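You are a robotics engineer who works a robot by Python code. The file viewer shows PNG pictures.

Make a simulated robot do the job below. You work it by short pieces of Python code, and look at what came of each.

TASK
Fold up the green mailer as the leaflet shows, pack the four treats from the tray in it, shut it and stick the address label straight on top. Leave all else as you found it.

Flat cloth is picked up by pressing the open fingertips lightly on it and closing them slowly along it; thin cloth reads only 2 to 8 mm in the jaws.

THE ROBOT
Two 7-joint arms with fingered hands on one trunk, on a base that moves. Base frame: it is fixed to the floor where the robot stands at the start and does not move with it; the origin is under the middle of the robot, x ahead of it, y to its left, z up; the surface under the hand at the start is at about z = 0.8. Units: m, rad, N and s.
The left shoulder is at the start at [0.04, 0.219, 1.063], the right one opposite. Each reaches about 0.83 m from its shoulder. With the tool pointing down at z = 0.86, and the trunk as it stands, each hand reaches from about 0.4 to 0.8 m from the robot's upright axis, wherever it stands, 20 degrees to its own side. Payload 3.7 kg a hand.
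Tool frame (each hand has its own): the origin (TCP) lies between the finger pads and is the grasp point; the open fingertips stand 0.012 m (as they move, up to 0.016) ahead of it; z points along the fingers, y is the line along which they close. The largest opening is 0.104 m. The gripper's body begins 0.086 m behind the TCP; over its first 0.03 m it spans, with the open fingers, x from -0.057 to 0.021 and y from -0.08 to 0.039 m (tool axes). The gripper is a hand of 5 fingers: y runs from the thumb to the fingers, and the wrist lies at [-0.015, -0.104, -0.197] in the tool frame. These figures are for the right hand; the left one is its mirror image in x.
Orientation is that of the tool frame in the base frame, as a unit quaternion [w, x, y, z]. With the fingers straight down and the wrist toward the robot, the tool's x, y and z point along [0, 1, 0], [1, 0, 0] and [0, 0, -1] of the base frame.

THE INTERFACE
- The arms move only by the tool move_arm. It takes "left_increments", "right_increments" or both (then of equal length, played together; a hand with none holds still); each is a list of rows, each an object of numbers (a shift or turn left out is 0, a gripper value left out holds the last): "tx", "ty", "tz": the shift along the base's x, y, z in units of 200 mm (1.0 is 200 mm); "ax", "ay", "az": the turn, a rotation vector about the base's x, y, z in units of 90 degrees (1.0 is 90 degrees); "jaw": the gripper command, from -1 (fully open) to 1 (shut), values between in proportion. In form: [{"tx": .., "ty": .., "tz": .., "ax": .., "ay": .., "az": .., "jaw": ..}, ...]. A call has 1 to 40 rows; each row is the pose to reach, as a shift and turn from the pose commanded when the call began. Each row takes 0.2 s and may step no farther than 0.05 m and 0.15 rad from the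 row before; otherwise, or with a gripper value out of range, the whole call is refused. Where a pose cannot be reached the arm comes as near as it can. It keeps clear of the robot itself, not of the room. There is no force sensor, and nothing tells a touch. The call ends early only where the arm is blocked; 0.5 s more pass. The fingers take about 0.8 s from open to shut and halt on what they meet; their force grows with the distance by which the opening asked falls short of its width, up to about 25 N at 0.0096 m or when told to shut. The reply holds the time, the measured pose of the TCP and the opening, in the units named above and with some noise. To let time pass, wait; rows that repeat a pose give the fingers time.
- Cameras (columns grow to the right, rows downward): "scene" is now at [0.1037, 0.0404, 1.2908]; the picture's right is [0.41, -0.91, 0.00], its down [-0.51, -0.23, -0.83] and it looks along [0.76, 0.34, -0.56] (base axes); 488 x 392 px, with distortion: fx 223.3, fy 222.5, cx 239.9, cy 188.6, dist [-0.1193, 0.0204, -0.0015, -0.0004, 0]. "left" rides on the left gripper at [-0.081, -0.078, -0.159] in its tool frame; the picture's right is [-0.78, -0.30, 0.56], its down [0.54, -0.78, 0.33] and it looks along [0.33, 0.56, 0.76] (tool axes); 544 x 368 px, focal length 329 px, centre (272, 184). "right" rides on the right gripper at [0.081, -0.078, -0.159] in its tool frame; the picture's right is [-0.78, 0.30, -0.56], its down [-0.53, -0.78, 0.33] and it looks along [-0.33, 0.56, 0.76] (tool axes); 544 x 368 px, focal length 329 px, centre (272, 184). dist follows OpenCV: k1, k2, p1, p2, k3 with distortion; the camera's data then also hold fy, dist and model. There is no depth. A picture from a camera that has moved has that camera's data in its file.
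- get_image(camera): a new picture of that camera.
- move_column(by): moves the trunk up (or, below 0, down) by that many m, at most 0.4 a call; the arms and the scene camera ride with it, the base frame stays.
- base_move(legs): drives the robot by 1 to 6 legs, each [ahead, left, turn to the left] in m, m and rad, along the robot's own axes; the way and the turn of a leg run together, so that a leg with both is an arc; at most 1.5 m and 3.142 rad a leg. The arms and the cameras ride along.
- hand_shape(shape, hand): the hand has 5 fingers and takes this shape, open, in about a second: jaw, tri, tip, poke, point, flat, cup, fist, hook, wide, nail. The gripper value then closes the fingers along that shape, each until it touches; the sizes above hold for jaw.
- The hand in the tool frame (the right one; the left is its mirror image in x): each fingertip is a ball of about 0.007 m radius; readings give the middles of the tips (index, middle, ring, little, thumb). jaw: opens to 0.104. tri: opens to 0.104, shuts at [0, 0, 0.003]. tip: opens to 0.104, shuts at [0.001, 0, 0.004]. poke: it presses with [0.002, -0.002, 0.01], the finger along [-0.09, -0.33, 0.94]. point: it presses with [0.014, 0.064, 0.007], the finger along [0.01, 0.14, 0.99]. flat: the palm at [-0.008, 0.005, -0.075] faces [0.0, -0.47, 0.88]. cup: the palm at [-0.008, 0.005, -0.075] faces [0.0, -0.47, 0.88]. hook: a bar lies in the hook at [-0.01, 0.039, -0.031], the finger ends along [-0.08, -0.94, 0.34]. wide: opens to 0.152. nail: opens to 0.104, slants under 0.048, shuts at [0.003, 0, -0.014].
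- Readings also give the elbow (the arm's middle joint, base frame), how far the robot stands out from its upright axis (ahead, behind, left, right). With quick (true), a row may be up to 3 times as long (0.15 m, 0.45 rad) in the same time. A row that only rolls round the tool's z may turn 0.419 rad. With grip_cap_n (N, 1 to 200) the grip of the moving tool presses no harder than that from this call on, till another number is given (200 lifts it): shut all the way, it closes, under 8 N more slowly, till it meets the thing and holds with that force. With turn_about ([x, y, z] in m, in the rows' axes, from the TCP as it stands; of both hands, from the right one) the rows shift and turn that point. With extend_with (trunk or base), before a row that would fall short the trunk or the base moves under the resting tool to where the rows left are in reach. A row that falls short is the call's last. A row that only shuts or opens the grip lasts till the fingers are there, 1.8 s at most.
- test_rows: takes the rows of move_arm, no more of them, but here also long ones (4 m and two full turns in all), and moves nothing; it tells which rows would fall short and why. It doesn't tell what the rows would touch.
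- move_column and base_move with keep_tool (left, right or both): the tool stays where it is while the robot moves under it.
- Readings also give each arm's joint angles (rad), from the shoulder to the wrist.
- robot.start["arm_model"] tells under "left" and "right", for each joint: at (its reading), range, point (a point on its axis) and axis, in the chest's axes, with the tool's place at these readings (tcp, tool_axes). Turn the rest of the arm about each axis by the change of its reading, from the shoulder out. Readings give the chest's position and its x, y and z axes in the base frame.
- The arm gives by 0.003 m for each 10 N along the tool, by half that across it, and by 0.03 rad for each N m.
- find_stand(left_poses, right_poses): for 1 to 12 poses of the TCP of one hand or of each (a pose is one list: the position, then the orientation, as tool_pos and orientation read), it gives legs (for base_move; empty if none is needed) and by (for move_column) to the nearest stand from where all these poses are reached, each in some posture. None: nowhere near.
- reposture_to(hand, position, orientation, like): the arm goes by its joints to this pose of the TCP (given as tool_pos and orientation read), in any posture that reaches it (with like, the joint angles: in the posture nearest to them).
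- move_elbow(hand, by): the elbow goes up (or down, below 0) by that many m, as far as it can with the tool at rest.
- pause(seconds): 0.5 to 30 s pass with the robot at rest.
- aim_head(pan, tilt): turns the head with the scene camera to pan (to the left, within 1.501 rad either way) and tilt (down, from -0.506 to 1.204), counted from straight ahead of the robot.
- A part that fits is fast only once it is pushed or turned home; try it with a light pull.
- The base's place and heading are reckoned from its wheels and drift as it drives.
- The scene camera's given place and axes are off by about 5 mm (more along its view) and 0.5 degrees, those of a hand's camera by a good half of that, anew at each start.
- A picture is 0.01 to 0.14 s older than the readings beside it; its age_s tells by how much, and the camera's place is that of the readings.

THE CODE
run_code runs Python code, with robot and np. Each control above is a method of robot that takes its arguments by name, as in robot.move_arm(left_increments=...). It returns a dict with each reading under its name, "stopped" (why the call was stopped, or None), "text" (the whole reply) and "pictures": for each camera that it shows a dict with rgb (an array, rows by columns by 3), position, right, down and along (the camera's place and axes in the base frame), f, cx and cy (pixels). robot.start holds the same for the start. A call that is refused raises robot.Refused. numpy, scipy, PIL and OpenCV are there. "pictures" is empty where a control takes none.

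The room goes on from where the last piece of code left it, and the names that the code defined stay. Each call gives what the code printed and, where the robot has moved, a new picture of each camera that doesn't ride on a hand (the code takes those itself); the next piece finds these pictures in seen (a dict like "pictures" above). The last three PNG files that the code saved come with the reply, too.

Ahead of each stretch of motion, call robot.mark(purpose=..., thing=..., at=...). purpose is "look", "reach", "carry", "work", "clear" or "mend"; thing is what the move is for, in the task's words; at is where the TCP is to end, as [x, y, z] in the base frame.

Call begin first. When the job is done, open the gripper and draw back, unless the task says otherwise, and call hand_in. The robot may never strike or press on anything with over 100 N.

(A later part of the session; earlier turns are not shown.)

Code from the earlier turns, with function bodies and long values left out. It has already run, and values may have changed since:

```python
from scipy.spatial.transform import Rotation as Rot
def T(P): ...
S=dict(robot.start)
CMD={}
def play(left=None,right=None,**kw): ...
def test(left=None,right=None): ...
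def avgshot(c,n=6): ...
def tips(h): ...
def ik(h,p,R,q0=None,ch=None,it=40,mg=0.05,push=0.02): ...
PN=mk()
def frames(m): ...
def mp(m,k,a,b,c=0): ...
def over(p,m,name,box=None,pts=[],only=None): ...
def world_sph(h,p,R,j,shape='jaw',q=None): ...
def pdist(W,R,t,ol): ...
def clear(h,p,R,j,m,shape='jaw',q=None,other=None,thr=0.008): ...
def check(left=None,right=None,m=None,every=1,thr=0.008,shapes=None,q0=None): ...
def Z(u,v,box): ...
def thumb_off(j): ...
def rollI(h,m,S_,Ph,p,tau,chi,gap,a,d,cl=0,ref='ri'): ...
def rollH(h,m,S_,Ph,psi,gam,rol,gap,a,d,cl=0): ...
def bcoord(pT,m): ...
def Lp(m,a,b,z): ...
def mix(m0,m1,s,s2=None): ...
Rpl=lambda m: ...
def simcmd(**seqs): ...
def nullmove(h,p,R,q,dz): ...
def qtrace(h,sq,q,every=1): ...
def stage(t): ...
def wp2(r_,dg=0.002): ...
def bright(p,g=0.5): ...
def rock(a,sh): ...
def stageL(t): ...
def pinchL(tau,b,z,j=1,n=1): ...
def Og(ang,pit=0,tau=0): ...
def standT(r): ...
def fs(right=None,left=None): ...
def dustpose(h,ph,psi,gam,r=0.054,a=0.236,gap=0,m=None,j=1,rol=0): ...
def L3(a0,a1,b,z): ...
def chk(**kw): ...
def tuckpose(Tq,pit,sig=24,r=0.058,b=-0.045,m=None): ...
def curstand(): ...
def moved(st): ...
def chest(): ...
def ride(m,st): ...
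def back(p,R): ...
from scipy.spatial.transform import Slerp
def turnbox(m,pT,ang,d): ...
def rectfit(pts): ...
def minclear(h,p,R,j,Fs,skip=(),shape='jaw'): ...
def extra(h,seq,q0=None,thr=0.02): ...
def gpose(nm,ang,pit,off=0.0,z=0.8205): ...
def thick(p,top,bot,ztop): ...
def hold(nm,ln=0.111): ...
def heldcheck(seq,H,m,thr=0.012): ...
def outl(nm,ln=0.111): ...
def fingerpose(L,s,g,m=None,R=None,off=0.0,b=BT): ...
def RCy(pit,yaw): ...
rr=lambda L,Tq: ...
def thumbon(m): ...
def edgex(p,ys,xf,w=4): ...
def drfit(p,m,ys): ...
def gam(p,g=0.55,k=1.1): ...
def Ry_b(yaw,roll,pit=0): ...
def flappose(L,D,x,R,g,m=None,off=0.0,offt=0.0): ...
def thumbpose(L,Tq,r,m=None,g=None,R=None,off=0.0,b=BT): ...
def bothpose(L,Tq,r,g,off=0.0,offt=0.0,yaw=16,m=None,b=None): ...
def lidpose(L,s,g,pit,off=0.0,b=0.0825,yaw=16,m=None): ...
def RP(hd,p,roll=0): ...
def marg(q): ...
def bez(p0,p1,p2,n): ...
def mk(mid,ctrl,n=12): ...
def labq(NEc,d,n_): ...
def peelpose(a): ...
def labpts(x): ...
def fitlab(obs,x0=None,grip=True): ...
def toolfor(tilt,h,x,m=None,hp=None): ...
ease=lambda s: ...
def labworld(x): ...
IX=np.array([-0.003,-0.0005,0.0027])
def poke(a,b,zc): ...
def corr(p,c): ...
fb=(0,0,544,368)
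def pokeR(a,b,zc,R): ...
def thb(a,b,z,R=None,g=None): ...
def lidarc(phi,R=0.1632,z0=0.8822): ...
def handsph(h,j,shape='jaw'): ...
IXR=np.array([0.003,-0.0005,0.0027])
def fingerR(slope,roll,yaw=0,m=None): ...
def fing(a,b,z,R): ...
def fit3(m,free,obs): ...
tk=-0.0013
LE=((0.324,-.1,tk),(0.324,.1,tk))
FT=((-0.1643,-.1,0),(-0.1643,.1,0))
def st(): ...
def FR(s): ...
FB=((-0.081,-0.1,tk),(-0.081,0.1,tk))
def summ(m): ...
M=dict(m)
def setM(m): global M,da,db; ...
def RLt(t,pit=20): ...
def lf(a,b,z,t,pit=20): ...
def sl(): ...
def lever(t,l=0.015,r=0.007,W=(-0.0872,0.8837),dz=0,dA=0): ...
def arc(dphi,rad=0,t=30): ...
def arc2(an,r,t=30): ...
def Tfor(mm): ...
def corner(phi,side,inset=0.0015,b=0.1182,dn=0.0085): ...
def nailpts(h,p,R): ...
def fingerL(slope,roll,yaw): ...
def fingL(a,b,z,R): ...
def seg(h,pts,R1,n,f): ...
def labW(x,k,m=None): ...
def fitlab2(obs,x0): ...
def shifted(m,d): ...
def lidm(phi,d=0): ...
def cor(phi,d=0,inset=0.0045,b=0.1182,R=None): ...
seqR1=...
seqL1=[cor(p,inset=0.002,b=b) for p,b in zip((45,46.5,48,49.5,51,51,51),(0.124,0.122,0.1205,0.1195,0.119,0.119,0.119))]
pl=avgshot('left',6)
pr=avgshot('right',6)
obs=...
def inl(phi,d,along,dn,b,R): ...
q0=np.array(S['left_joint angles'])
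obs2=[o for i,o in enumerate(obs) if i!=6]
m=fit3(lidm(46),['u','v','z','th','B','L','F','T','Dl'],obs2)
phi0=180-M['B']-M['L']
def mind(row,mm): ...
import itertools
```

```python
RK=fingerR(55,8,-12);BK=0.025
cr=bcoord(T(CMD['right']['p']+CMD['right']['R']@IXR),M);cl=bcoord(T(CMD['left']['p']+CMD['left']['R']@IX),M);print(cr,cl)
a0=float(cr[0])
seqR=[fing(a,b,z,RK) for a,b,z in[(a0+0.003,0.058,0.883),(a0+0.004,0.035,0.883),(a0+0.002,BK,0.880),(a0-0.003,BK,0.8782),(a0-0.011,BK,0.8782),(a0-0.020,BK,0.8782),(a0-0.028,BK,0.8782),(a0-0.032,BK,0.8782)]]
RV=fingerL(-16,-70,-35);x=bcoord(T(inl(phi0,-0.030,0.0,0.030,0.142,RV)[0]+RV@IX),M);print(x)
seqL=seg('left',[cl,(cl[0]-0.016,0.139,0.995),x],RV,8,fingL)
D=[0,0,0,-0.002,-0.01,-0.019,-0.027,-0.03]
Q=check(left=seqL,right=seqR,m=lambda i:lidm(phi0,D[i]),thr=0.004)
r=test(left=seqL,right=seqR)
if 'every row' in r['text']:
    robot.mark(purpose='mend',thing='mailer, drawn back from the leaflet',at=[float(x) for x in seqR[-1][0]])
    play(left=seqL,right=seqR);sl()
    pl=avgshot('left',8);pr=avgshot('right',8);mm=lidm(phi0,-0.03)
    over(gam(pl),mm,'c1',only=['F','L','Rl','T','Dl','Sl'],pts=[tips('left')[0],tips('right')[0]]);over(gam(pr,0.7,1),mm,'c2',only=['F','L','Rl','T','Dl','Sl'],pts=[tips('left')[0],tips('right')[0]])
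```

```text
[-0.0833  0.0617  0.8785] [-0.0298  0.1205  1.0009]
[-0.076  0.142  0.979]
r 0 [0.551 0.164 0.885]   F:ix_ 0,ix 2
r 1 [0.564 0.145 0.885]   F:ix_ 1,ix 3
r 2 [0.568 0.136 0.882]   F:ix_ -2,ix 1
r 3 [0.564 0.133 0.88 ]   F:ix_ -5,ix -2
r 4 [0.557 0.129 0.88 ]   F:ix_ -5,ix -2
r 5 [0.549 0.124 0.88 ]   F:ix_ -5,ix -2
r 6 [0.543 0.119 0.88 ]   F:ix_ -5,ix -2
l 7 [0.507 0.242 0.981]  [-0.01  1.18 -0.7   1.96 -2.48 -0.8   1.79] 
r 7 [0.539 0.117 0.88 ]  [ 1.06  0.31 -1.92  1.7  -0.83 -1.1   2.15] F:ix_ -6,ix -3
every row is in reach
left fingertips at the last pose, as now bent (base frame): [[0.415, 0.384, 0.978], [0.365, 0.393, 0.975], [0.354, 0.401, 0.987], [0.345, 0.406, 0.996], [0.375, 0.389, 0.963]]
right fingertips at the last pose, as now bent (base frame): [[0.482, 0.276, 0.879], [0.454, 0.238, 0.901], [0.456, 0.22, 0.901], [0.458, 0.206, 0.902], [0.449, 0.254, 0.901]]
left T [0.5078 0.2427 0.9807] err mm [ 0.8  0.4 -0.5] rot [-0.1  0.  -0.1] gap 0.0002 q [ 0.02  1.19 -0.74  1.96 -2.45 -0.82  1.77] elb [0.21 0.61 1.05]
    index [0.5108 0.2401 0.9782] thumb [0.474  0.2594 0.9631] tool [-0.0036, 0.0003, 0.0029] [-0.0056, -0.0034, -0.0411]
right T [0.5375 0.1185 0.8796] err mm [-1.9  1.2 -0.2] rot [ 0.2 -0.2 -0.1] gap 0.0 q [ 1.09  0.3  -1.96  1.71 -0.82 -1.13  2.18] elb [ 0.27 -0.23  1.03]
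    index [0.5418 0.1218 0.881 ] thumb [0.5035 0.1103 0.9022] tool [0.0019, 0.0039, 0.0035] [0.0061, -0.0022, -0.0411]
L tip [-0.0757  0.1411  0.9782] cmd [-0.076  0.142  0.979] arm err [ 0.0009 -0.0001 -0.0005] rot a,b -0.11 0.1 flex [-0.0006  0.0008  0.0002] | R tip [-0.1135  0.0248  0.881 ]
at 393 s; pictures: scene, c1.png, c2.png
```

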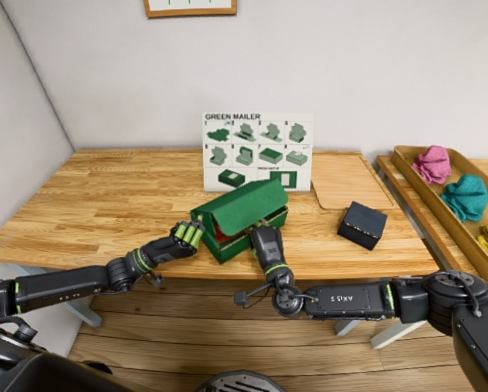

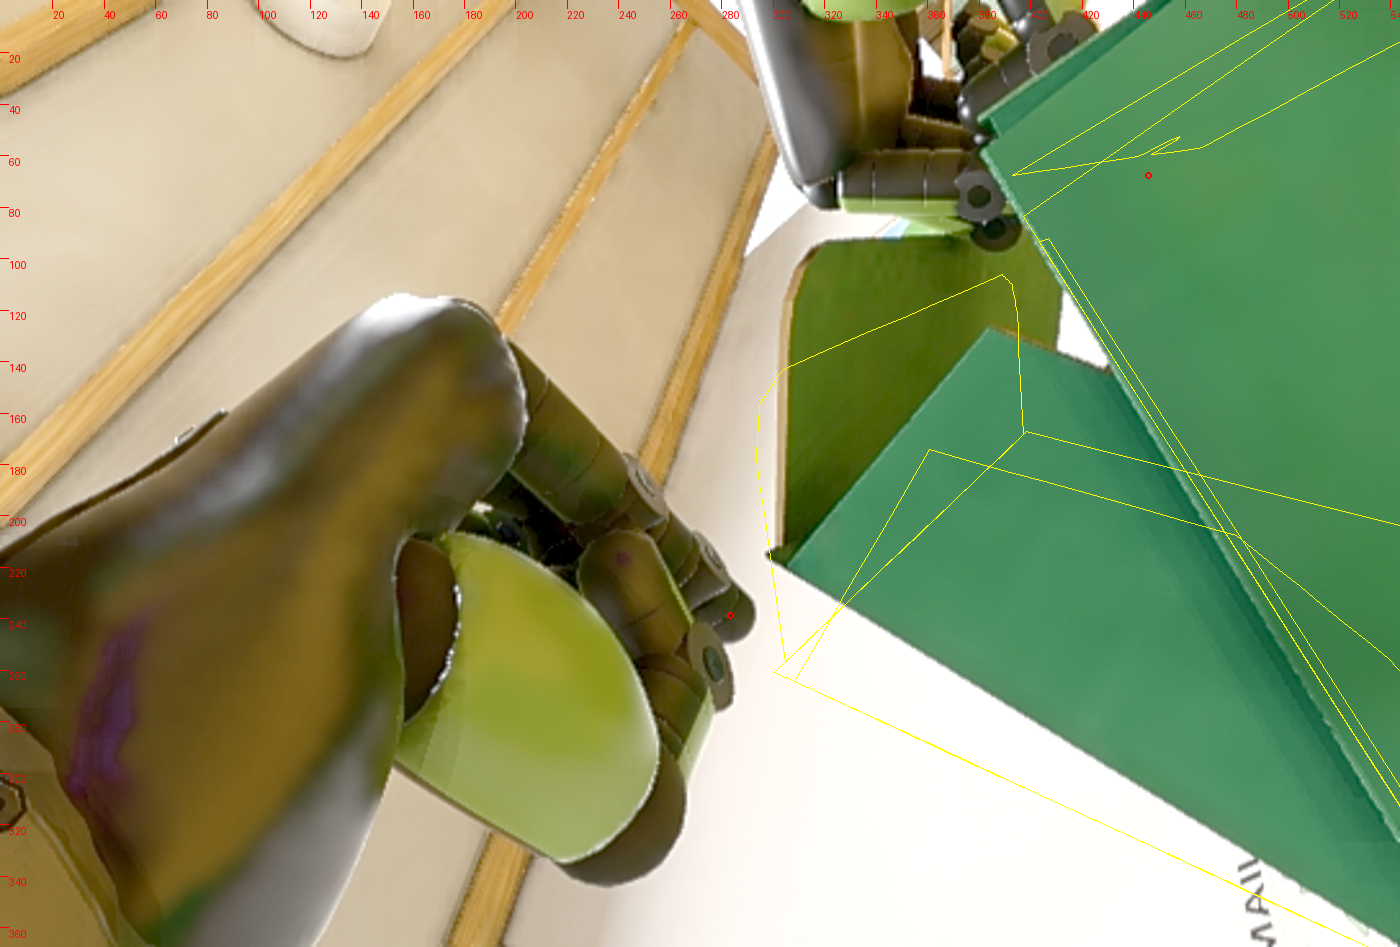

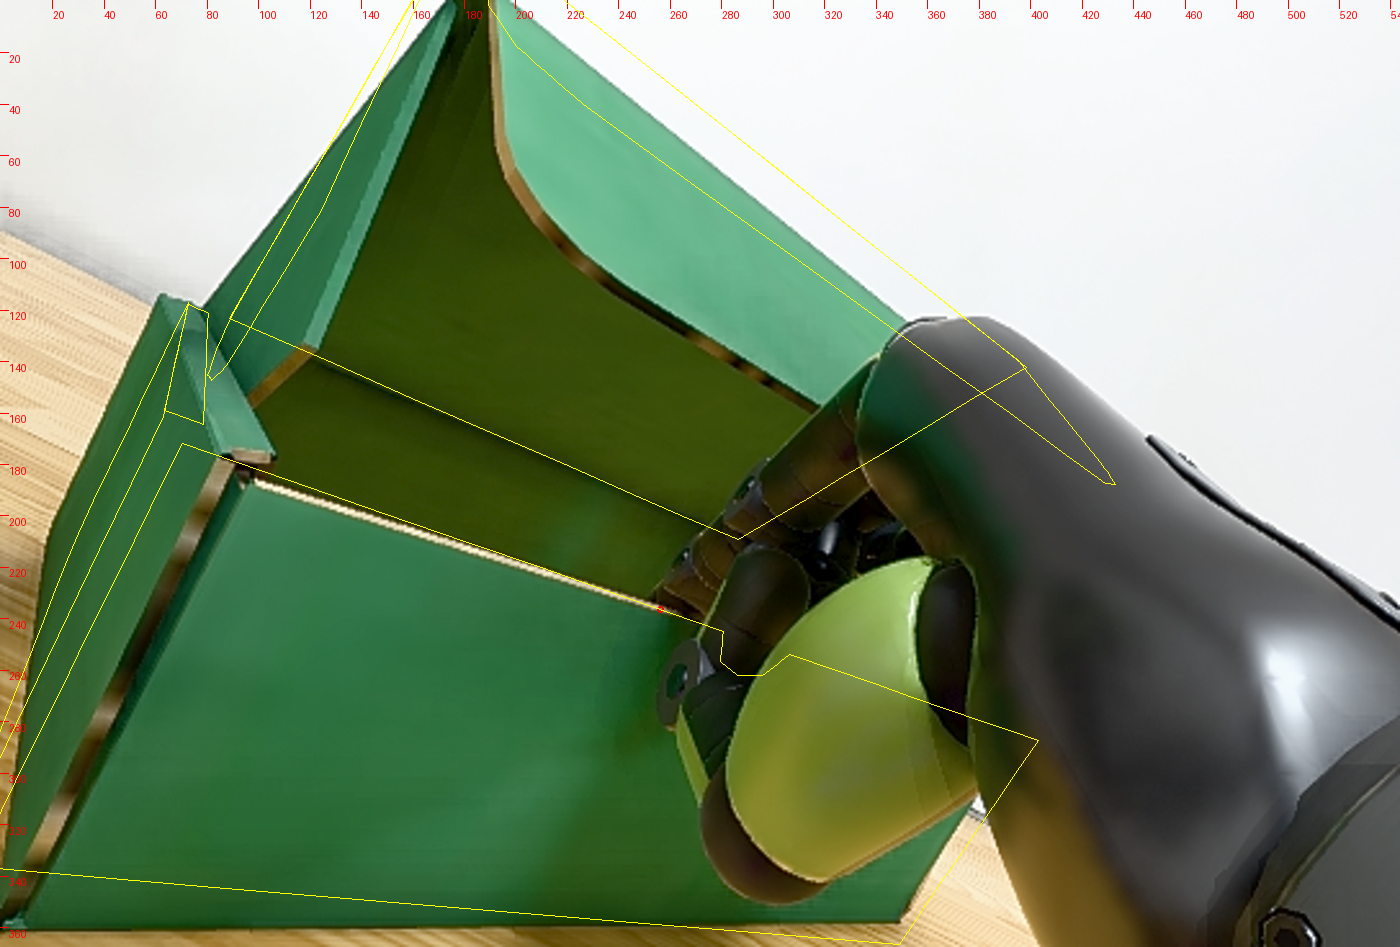

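```python
obs=[(pl,'Sl',(-0.083,0.2135,tk),None,Z(980,152,fb)),(pl,'Sl',(-0.08,0.2135,tk),(0.08,0.2135,tk),Z(1395,800,fb)),(pl,'L',(0.324,0.1172,tk),None,Z(767,554,fb)),(pl,'L',(0.17,0.1178,tk),(0.32,0.1178,tk),Z(1385,940,fb)),(pl,'Dl',(0.292,0.19,tk),None,Z(988,328,fb)),
(pl,'T',(0.399,-0.09,0),(0.399,0.09,0),Z(850,238,fb)),(pl,'T',(0.33,0.112,0),(0.38,0.112,0),Z(785,340,fb)),
(pr,'F',(-0.1643,0.1255,0),None,Z(252,481,fb)),(pr,'F',*FT,Z(655,607,fb)),(pr,'F',*FB,Z(40,931,fb)),(pr,'F',(-0.081,-0.1255,tk),None,Z(900,921,fb)),(pr,'Sl',(0.083,0.129,tk),None,Z(48,540,fb)),(pr,'Sl',(0.083,0.2135,tk),None,Z(160,295,fb)),
(pr,'L',*LE,Z(515,2,fb)),(pr,'L',*LE,Z(900,320,fb)),(pr,'T',(0.399,-0.09,0),(0.399,0.09,0),Z(620,290,fb)),(pr,'T',(0.399,-0.09,0),(0.399,0.09,0),Z(810,405,fb)),(pr,'Dl',(0.292,0.19,0),None,Z(314,348,fb))]
m=fit3(dict(lidm(38,-0.03),th=42),['u','v','z','th','B','L','F','T','Dl'],obs);summ(m)
print('back right',mp(m,'Sr',0.083,-0.129),'front left',mp(m,'Sl',-0.083,0.129),'phi',180-m['B']-m['L'])
ps=avgshot('scene',6);over(ps,m,'c3',box=(170,160,310,280),only=['F','L','Rr','Rl','T']);over(gam(pl),m,'c1',only=['F','L','Rl','T','Dl','Sl'],pts=[tips('left')[0],tips('right')[0]])
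```

```text
{'u': 0.6236, 'v': 0.144, 'z': 0.8009, 'th': 37.9048, 'B': 85.6782, 'L': 57.0222, 'F': 84.6205, 'T': 73.1934, 'Dl': 88.3547} [ 1.8 -0.5 -4.2  1.4 -0.1 -1.   1.1 -2.   0.2 -2.3 -0.2 -0.2  0.3 -0.1 -0.5  2.1 -1.5 -0.5  0.7 -1.2  0.4 -1.6 -0.9 -0.3  0.1 -1.6]
lid edge [-0.0379  0.      0.9822] wall [-0.0888  0.      0.8838] hinge [ 0.0874 -0.      0.8852] R [-0.0782  0.0328  0.881 ] L [-0.0299  0.1452  0.9782]
back right [0.7683 0.0932 0.8009] front left [0.4788 0.1948 0.8009] phi 37.299616974723335
at 393 s; pictures: c3.png, c1.png
```

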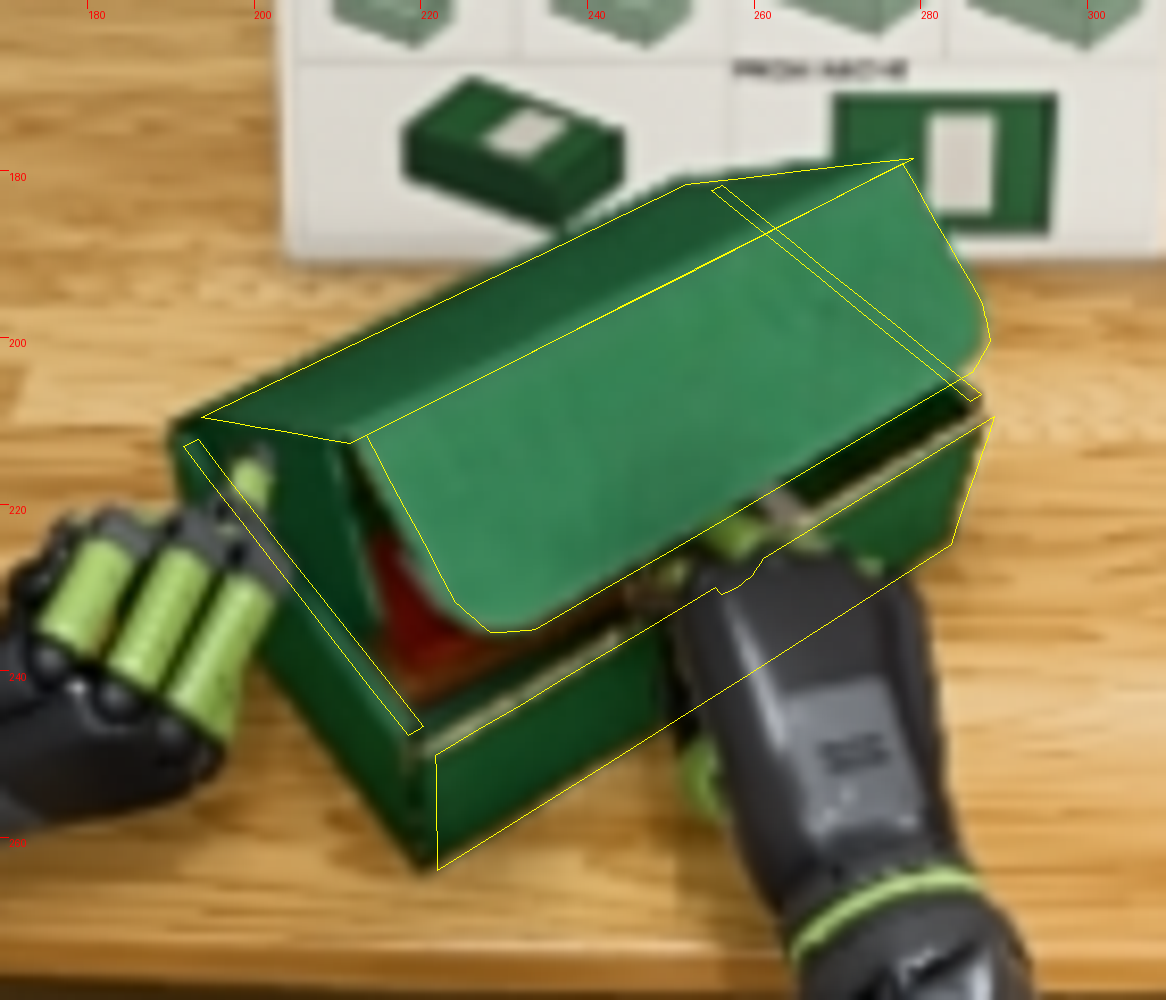

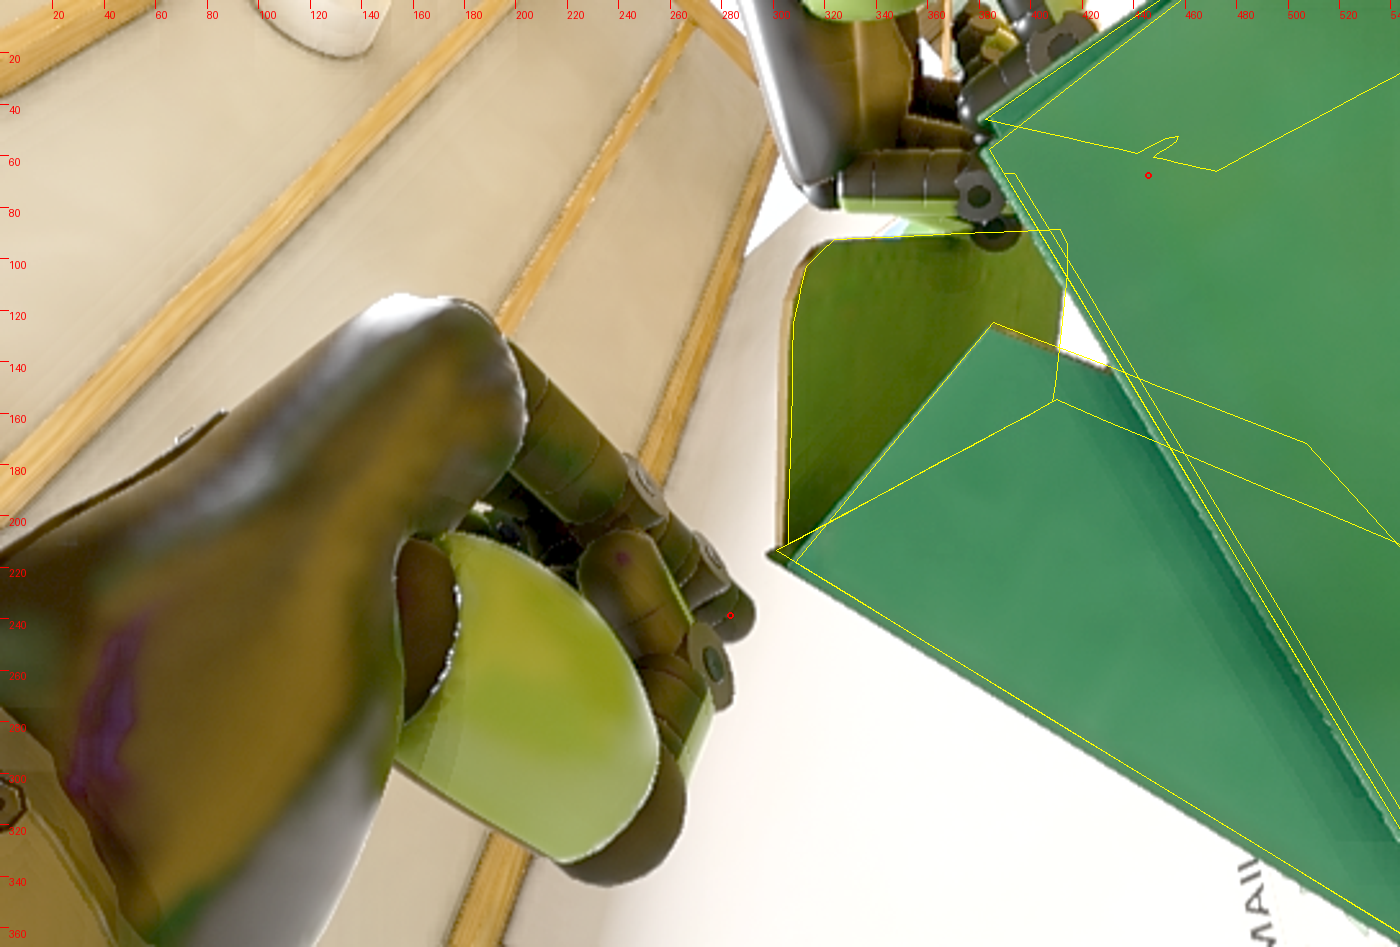

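```python
setM(m);phi0=180-M['B']-M['L'];print(T(pl['position']))
def keyR(ph,K):
    ps_=[k[0] for k in K];return fingerL(*[np.interp(ph,ps_,[k[i] for k in K]) for i in(1,2,3)])
def swing(K,al=0.010,b=0.106,PH=(39,44,51,59,68,78,88,98,108,117,124,129)):
    R0=keyR(phi0,K);Rm=Slerp([0,1],Rot.from_matrix([CMD['left']['R'],R0]))(0.6).as_matrix()
    pre=[inl(phi0,0,0.001,0.016,0.140,Rm),inl(phi0,0,-0.001,0.026,0.130,R0),inl(phi0,0,0.003,0.023,0.118,R0),inl(phi0,0,0.007,0.017,0.108,R0)]
    return pre+[inl(p,0,al,0.0088,b,keyR(p,K)) for p in PH],[phi0]*4+list(PH)
for K in([(37,-16,-72,-42),(75,5,-68,-40),(100,22,-52,-42),(130,27,-50,-45)],
         [(37,-16,-85,-42),(75,5,-90,-35),(100,22,-90,-30),(130,27,-90,-28)],
         [(37,-16,-72,-42),(75,5,-55,-32),(100,20,-40,-26),(130,27,-35,-24)]):
    seq,PH=swing(K);q=np.array(S['left_joint angles']);print('==',K)
    for row,p in zip(seq,PH):
        q,e=ik('left',row[0],row[1],q);d=mind(row,lidm(p));k=min(d,key=d.get);print('  ',round(p),np.round(q,2),round(e,4),k,round(d[k]*1000,1),clear('left',*row,None,'poke',q,None,0.01))
    try:r=test(left=seq)
    except Exception as ex:print(ex)
```

```text
[0.4171 0.3456 0.8435]
== [(37, -16, -72, -42), (75, 5, -68, -40), (100, 22, -52, -42), (130, 27, -50, -45)]
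   37 [ 0.03  1.16 -0.77  1.97 -2.48 -0.79  1.74] 0.0 Dl 15.5 
   37 [ 0.06  1.13 -0.8   1.96 -2.5  -0.76  1.73] 0.0 T 9.8 
   37 [ 0.12  1.1  -0.82  1.93 -2.5  -0.74  1.75] 0.0 T 1.0 
   37 [ 0.16  1.09 -0.84  1.9  -2.51 -0.72  1.78] 0.0 T -0.1 table:cam_ 8
   39 [ 0.19  1.11 -0.85  1.91 -2.48 -0.71  1.81] 0.0 Dl -0.6 
   44 [ 0.21  1.15 -0.84  1.94 -2.43 -0.67  1.84] 0.0 Dl -0.8 
   51 [ 0.24  1.2  -0.82  1.97 -2.37 -0.63  1.9 ] 0.0 Dl -1.0 
   59 [ 0.28  1.25 -0.81  1.99 -2.32 -0.58  1.99] 0.0 Dl -1.2 
   68 [ 0.33  1.29 -0.81  1.99 -2.28 -0.54  2.11] 0.0 T 1.1 
   78 [ 0.41  1.33 -0.83  1.95 -2.29 -0.51  2.3 ] 0.0 T 1.4 
   88 [ 0.48  1.33 -0.87  1.88 -2.29 -0.53  2.51] 0.0 T 1.6 
   98 [ 0.54  1.32 -0.9   1.81 -2.27 -0.53  2.69] 0.0 T 1.7 
   108 [ 0.63  1.31 -0.97  1.71 -2.37 -0.56  2.87] 0.0001 T -0.0 
   117 [ 0.88  1.3  -1.25  1.6  -2.37 -0.64  2.95] 0.0 T -2.4 
   124 [ 1.2   1.28 -1.66  1.5  -2.27 -0.75  2.95] 0.0 T -2.0 
   129 [ 1.4   1.24 -1.94  1.43 -2.19 -0.83  2.95] 0.0001 Dl -1.2 
every row is in reach
left fingertips at the last pose, as now bent (base frame): [[0.565, 0.525, 1.007], [0.521, 0.544, 1.026], [0.518, 0.559, 1.037], [0.515, 0.569, 1.046], [0.522, 0.533, 1.015]]
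== [(37, -16, -85, -42), (75, 5, -90, -35), (100, 22, -90, -30), (130, 27, -90, -28)]
   37 [-0.    1.22 -0.73  2.05 -2.42 -0.65  1.63] 0.0 Dl 15.2 
   37 [ 0.    1.2  -0.71  2.09 -2.38 -0.51  1.54] 0.0 T 10.0 
   37 [ 0.07  1.17 -0.74  2.06 -2.4  -0.48  1.57] 0.0 T 1.2 
   37 [ 0.12  1.16 -0.77  2.04 -2.42 -0.46  1.6 ] 0.0 T -0.0 
   39 [ 0.15  1.18 -0.77  2.05 -2.39 -0.44  1.63] 0.0 Dl -0.6 
   44 [ 0.16  1.22 -0.73  2.09 -2.32 -0.37  1.63] 0.0 Dl -0.7 
   51 [ 0.17  1.26 -0.67  2.12 -2.23 -0.28  1.66] 0.0 Dl -0.7 
   59 [ 0.21  1.31 -0.64  2.15 -2.15 -0.19  1.72] 0.0 Dl -0.8 
   68 [ 0.36  1.36 -0.71  2.14 -2.13 -0.1   1.86] 0.0 T -1.3 
   78 [ 0.88  1.43 -1.18  2.1  -2.27 -0.07  2.19] 0.0001 T -5.4 
   88 [ 1.73  1.42 -2.02  2.03 -2.57 -0.09  2.71] 0.0 T -8.6 
   98 [ 2.2   1.32 -2.51  1.93 -2.59 -0.16  2.94] 0.0 T -9.7 
   108 [ 2.18  1.28 -2.52  1.84 -2.54 -0.22  2.95] 0.0055 T -4.8 
   117 [ 2.14  1.24 -2.52  1.75 -2.51 -0.28  2.95] 0.0083 T -9.1 
   124 [ 2.1   1.21 -2.52  1.68 -2.48 -0.33  2.95] 0.0099 T -9.1 
   129 [ 2.07  1.19 -2.52  1.63 -2.46 -0.36  2.95] 0.0108 T -6.9 
left hand would fall short: row 14, 15, 16 (row 14: joint 3, 7 at its end (1 is at the shoulder); short by 0.024 m and 0.035 rad; another posture of the arm reaches the last pose; with extend_with the robot looks for a place from which the rows are in reach)
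left fingertips at the last pose, as now bent (base frame): [[0.565, 0.525, 1.006], [0.527, 0.529, 1.041], [0.528, 0.535, 1.058], [0.527, 0.538, 1.071], [0.525, 0.525, 1.025]]
== [(37, -16, -72, -42), (75, 5, -55, -32), (100, 20, -40, -26), (130, 27, -35, -24)]
   37 [ 0.03  1.16 -0.77  1.97 -2.48 -0.79  1.74] 0.0 Dl 15.5 
   37 [ 0.06  1.13 -0.8   1.96 -2.49 -0.76  1.73] 0.0 T 9.8 
   37 [ 0.11  1.1  -0.82  1.93 -2.5  -0.74  1.75] 0.0 T 1.0 
   37 [ 0.16  1.09 -0.84  1.9  -2.51 -0.72  1.78] 0.0 T -0.1 table:cam_ 8
   39 [ 0.19  1.1  -0.84  1.91 -2.48 -0.72  1.8 ] 0.0 Dl -0.6 
   44 [ 0.19  1.12 -0.82  1.93 -2.41 -0.7   1.82] 0.0 Dl -0.5 
   51 [ 0.18  1.14 -0.79  1.96 -2.32 -0.67  1.84] 0.0 Dl -0.5 
   59 [ 0.18  1.16 -0.74  1.99 -2.2  -0.65  1.86] 0.0 Dl -0.4 
   68 [ 0.17  1.16 -0.68  2.   -2.08 -0.62  1.87] 0.0 T 0.7 
   78 [ 0.16  1.15 -0.62  2.   -1.93 -0.59  1.88] 0.0 T 1.2 
   88 [ 0.15  1.12 -0.56  1.99 -1.77 -0.57  1.86] 0.0 Dl -1.0 
   98 [ 0.14  1.06 -0.5   1.97 -1.59 -0.55  1.8 ] 0.0 Dl -4.1 
   108 [ 0.17  1.04 -0.48  1.91 -1.54 -0.53  1.83] 0.0 Dl -5.7 
   117 [ 0.2   1.03 -0.49  1.84 -1.55 -0.51  1.89] 0.0 Dl -7.8 
   124 [ 0.22  1.01 -0.49  1.79 -1.56 -0.5   1.94] 0.0 Dl -8.7 
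   129 [ 0.24  1.   -0.5   1.75 -1.57 -0.5   1.98] 0.0 Dl -8.7 
every row is in reach
left fingertips at the last pose, as now bent (base frame): [[0.565, 0.526, 1.007], [0.515, 0.526, 1.02], [0.505, 0.539, 1.027], [0.497, 0.548, 1.034], [0.523, 0.514, 1.012]]
at 393 s; pictures: scene
```

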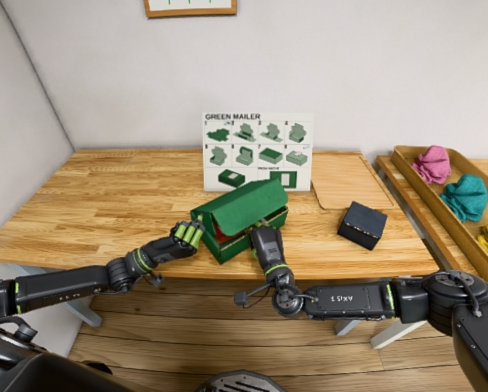

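```python
K=[(37,-14,-72,-43),(75,5,-62,-39),(100,20,-42,-37),(130,25,-35,-38)]
seq,PH=swing(K,b=0.105);q=np.array(S['left_joint angles'])
for row,p in zip(seq,PH):
    q,e=ik('left',row[0],row[1],q);d=mind(row,lidm(p));k=min(d,key=d.get);print('  ',round(p),np.round(q,2),round(e,4),k,round(d[k]*1000,1),clear('left',*row,None,'poke',q,None,0.012))
r=test(left=seq)
robot.mark(purpose='mend',thing='lid of the mailer, opened to take the address label out',at=[float(x) for x in seq[-1][0]])
play(left=seq[:9]);sl()
pl=avgshot('left',6);pr=avgshot('right',6);mm=lidm(68)
over(gam(pl),mm,'c1',only=['F','L','Rl','T','Dl','Sl'],pts=[tips('left')[0],tips('right')[0]]);over(gam(pr,0.7,1),mm,'c2',only=['F','L','Rl','T','Dl','Sl'],pts=[tips('left')[0],tips('right')[0]])
```

```text
37 [ 0.04  1.17 -0.78  1.97 -2.47 -0.78  1.76] 0.0 Dl 15.6 
   37 [ 0.07  1.15 -0.81  1.97 -2.49 -0.74  1.77] 0.0 T 9.9 
   37 [ 0.13  1.12 -0.83  1.94 -2.5  -0.72  1.8 ] 0.0 T 1.1 
   37 [ 0.18  1.1  -0.85  1.91 -2.51 -0.71  1.82] 0.0 T -0.3 table:cam_ 11
   39 [ 0.21  1.12 -0.85  1.91 -2.49 -0.7   1.85] 0.0 T -0.8 
   44 [ 0.22  1.15 -0.84  1.94 -2.43 -0.68  1.89] 0.0 T -0.5 
   51 [ 0.24  1.18 -0.83  1.96 -2.37 -0.65  1.94] 0.0 Dl -0.4 
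   59 [ 0.27  1.22 -0.81  1.97 -2.3  -0.62  2.01] 0.0 Dl -0.5 
   68 [ 0.3   1.25 -0.79  1.97 -2.24 -0.59  2.09] 0.0 T 0.8 
   78 [ 0.33  1.27 -0.78  1.94 -2.18 -0.58  2.2 ] 0.0 T 1.3 
   88 [ 0.33  1.25 -0.76  1.9  -2.07 -0.59  2.28] 0.0 T 1.6 
   98 [ 0.33  1.22 -0.72  1.86 -1.94 -0.59  2.32] 0.0 Dl 1.6 
   108 [ 0.37  1.2  -0.74  1.78 -1.96 -0.6   2.43] 0.0 Dl 0.9 
   117 [ 0.41  1.18 -0.77  1.7  -2.01 -0.61  2.54] 0.0 T -0.7 
   124 [ 0.45  1.16 -0.8   1.63 -2.04 -0.63  2.62] 0.0 T -0.5 
   129 [ 0.47  1.15 -0.82  1.57 -2.06 -0.65  2.67] 0.0 Dl -0.9 
every row is in reach
left fingertips at the last pose, as now bent (base frame): [[0.566, 0.525, 1.007], [0.517, 0.537, 1.019], [0.51, 0.552, 1.026], [0.504, 0.562, 1.033], [0.522, 0.523, 1.011]]
left T [0.5753 0.2436 1.023 ] err mm [-0.1  0.6  0.6] rot [-0.2  0.1 -0.2] gap 0.0002 q [ 0.26  1.24 -0.74  1.97 -2.27 -0.58  2.12] elb [0.23 0.61 1.07]
    index [0.5778 0.2411 1.0217] thumb [0.5376 0.2594 1.0151] tool [-0.0019, 0.0007, 0.0032] [-0.0056, -0.0034, -0.0411]
L tip [0.0235 0.1048 1.0217] cmd [0.0236 0.105  1.0195] arm err [0.0003 0.0005 0.0006] rot a,b -0.12 0.18 flex [0.0011 0.0012 0.0005] | R tip [-0.0816  0.0349  0.8775]
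at 396 s; pictures: scene, c1.png, c2.png
```

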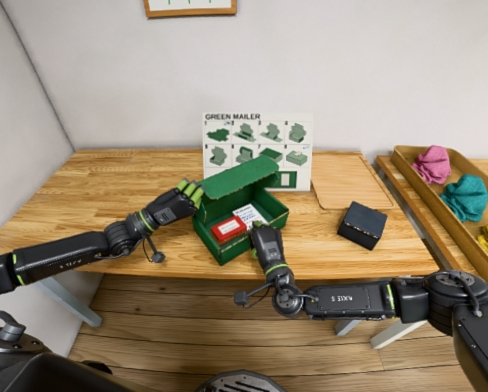

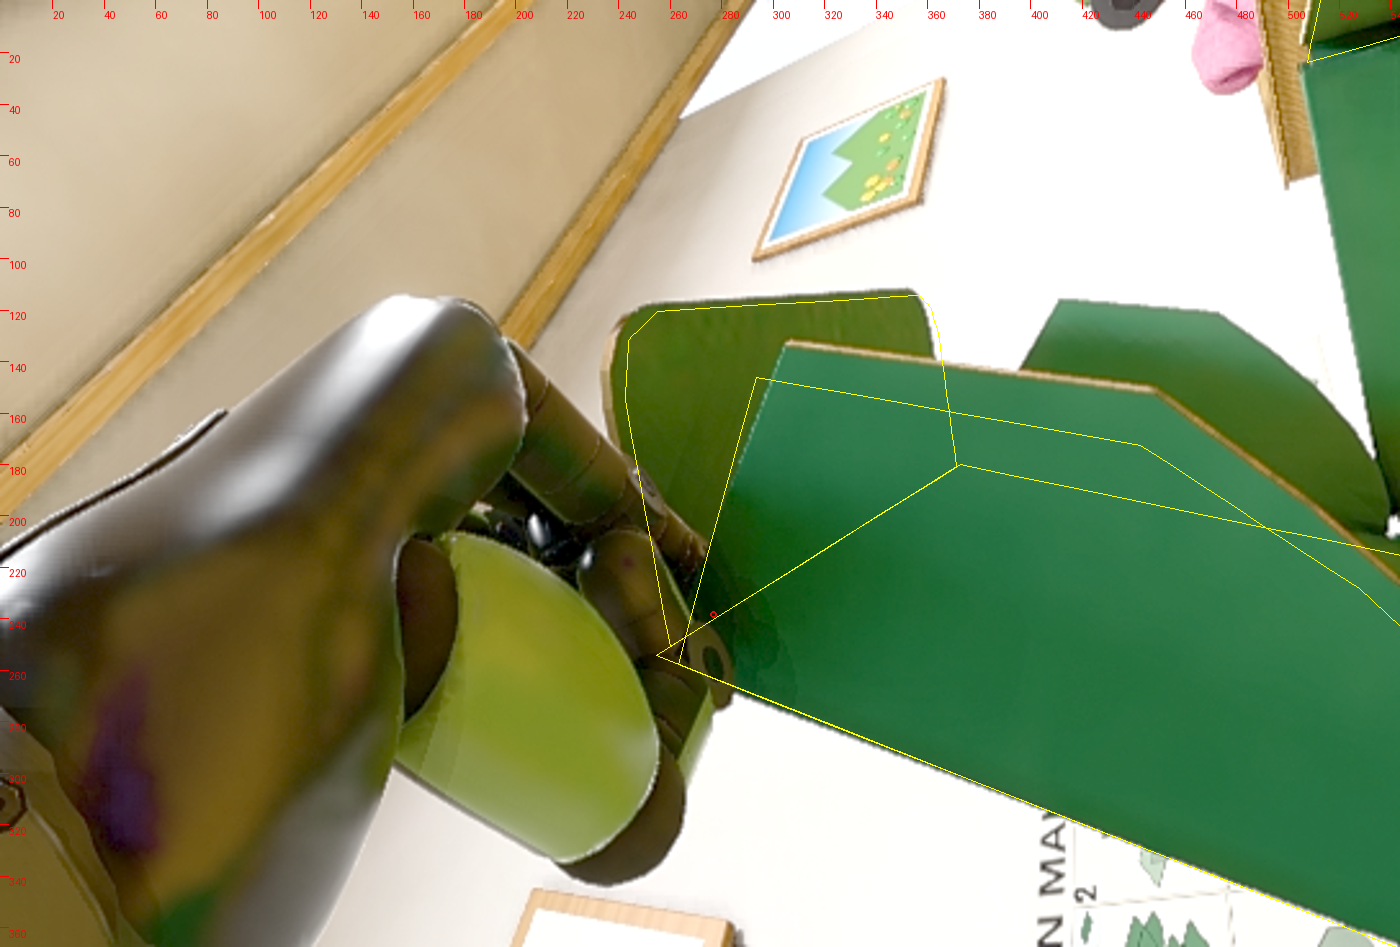

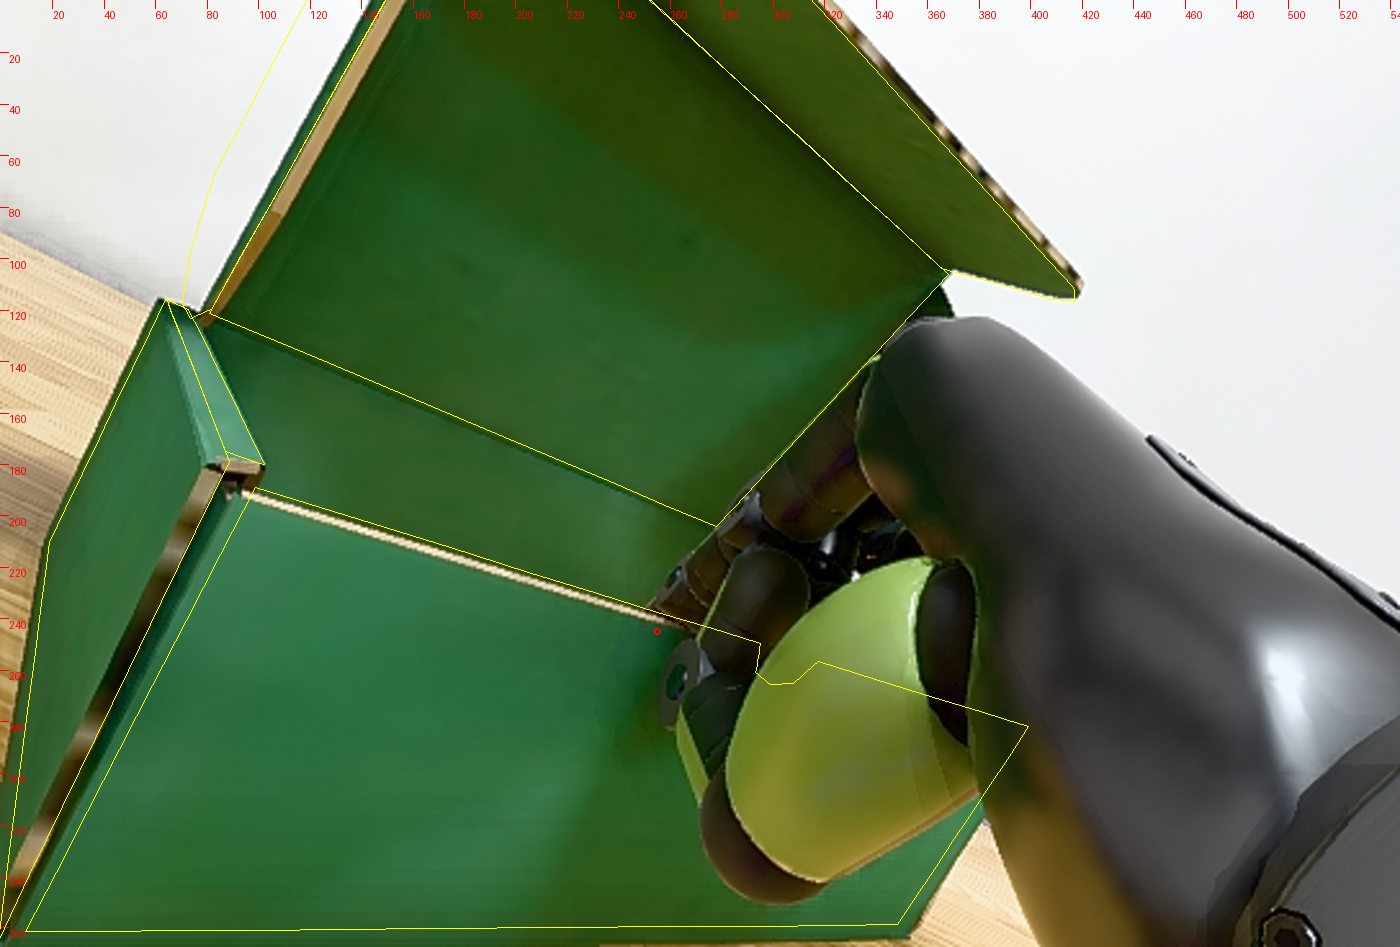

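```python
cr=bcoord(T(CMD['right']['p']+CMD['right']['R']@IXR),M);RKc=CMD['right']['R']
seqR=[fing(cr[0]-0.002,cr[1],cr[2]-0.002,RKc)]
robot.mark(purpose='mend',thing='lid of the mailer, opened to take the address label out',at=[float(x) for x in seq[-1][0]])
back=[inl(p,0,0.009,dn,0.105,keyR(p,K)) for p,dn in[(120,0.009),(110,0.009),(101,0.010),(94,0.012)]]
play(left=seq[9:]+back,right=seqR);sl()
pl=avgshot('left',6);pr=avgshot('right',6);mm=lidm(100);ps=avgshot('scene',6)
over(gam(pl),mm,'c1',only=['F','L','Rl','T','Dl','Sl'],pts=[tips('left')[0],tips('right')[0]]);over(gam(pr,0.7,1),mm,'c2',only=['F','L','Rl','T','Dl','Sl'],pts=[tips('left')[0],tips('right')[0]]);over(ps,mm,'c3',box=(170,130,310,280),only=['F','L','Rr','Rl','T','Dr'])
```

```text
Traceback (most recent call last):
  File "code320", line 5, in <module>
    play(left=seq[9:]+back,right=seqR);sl()
    ~~~~^^^^^^^^^^^^^^^^^^^^^^^^^^^^^^
  File "code7", line 33, in play
    r=upd(robot.move_arm(**args,**kw))
          ~~~~~~~~~~~~~~^^^^^^^^^^^^^
Refused: row 2 steps farther than a row can; nothing moved
at 396 s; pictures: scene
```

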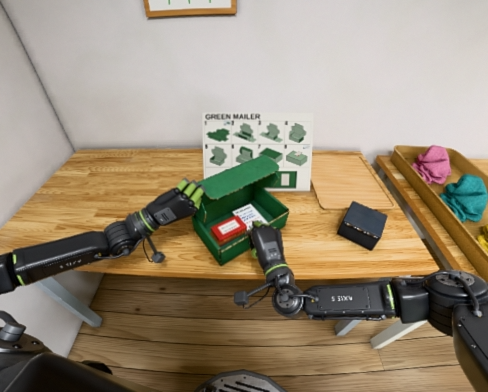

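```python
def fine(h,seq,rs=0.145,ds=0.048):
    out=[];p,R,j=CMD[h]['p'],CMD[h]['R'],CMD[h]['j']
    for p2,R2,j2 in seq:
        rv=Rot.from_matrix(R2@R.T).as_rotvec();n=max(1,int(np.ceil(np.linalg.norm(rv)/rs)),int(np.ceil(np.linalg.norm(p2-p)/ds)))
        for k in range(1,n+1):out.append((p+(p2-p)*k/n,Rot.from_rotvec(rv*k/n).as_matrix()@R,j+(j2-j)*k/n))
        p,R,j=p2,R2,j2
    return out
sq=[inl(p,0,0.010,0.0088,0.105,keyR(p,K)) for p in(75,82,89,96,104,113,122,129)]+[inl(p,0,0.009,dn,0.105,keyR(p,K)) for p,dn in[(121,0.009),(111,0.009),(102,0.010),(96,0.012)]]
sq=fine('left',sq);print(len(sq))
play(left=sq,right=seqR);sl()
pl=avgshot('left',6);pr=avgshot('right',6);mm=lidm(100);ps=avgshot('scene',6)
over(gam(pl),mm,'c1',only=['F','L','Rl','T','Dl','Sl'],pts=[tips('left')[0],tips('right')[0]]);over(gam(pr,0.7,1),mm,'c2',only=['F','L','Rl','T','Dl','Sl'],pts=[tips('left')[0],tips('right')[0]]);over(ps,mm,'c3',box=(170,130,310,280),only=['F','L','Rr','Rl','T','Dr'])
```

```text
12
left T [0.6297 0.2865 1.0377] err mm [ 0.5  1.3 -0.1] rot [-0.1  0.1  0. ] gap 0.0002 q [ 0.27  1.21 -0.65  1.89 -1.98 -0.56  2.31] elb [0.24 0.61 1.07]
    index [0.6321 0.2838 1.0365] thumb [0.5894 0.2969 1.0368] tool [-0.0019, 0.0007, 0.0032] [-0.0056, -0.0034, -0.0411]
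right T [0.5372 0.1167 0.8777] err mm [-0.5  0.6 -0.1] rot [ 0.2 -0.2 -0.1] gap 0.0 q [ 1.09  0.3  -1.96  1.71 -0.82 -1.13  2.17] elb [ 0.27 -0.23  1.03]
    index [0.54   0.1197 0.8769] thumb [0.5032 0.1085 0.9003] tool [0.0018, 0.0012, 0.0035] [0.0061, -0.0022, -0.0411]
L tip [0.0926 0.1051 1.0365] cmd [0.0911 0.105  1.0351] arm err [ 0.0012  0.0007 -0.0001] rot a,b -0.02 0.09 flex [0.0011 0.0012 0.0005] | R tip [-0.0809  0.0322  0.8769]
at 399 s; pictures: scene, c1.png, c2.png, c3.png
```

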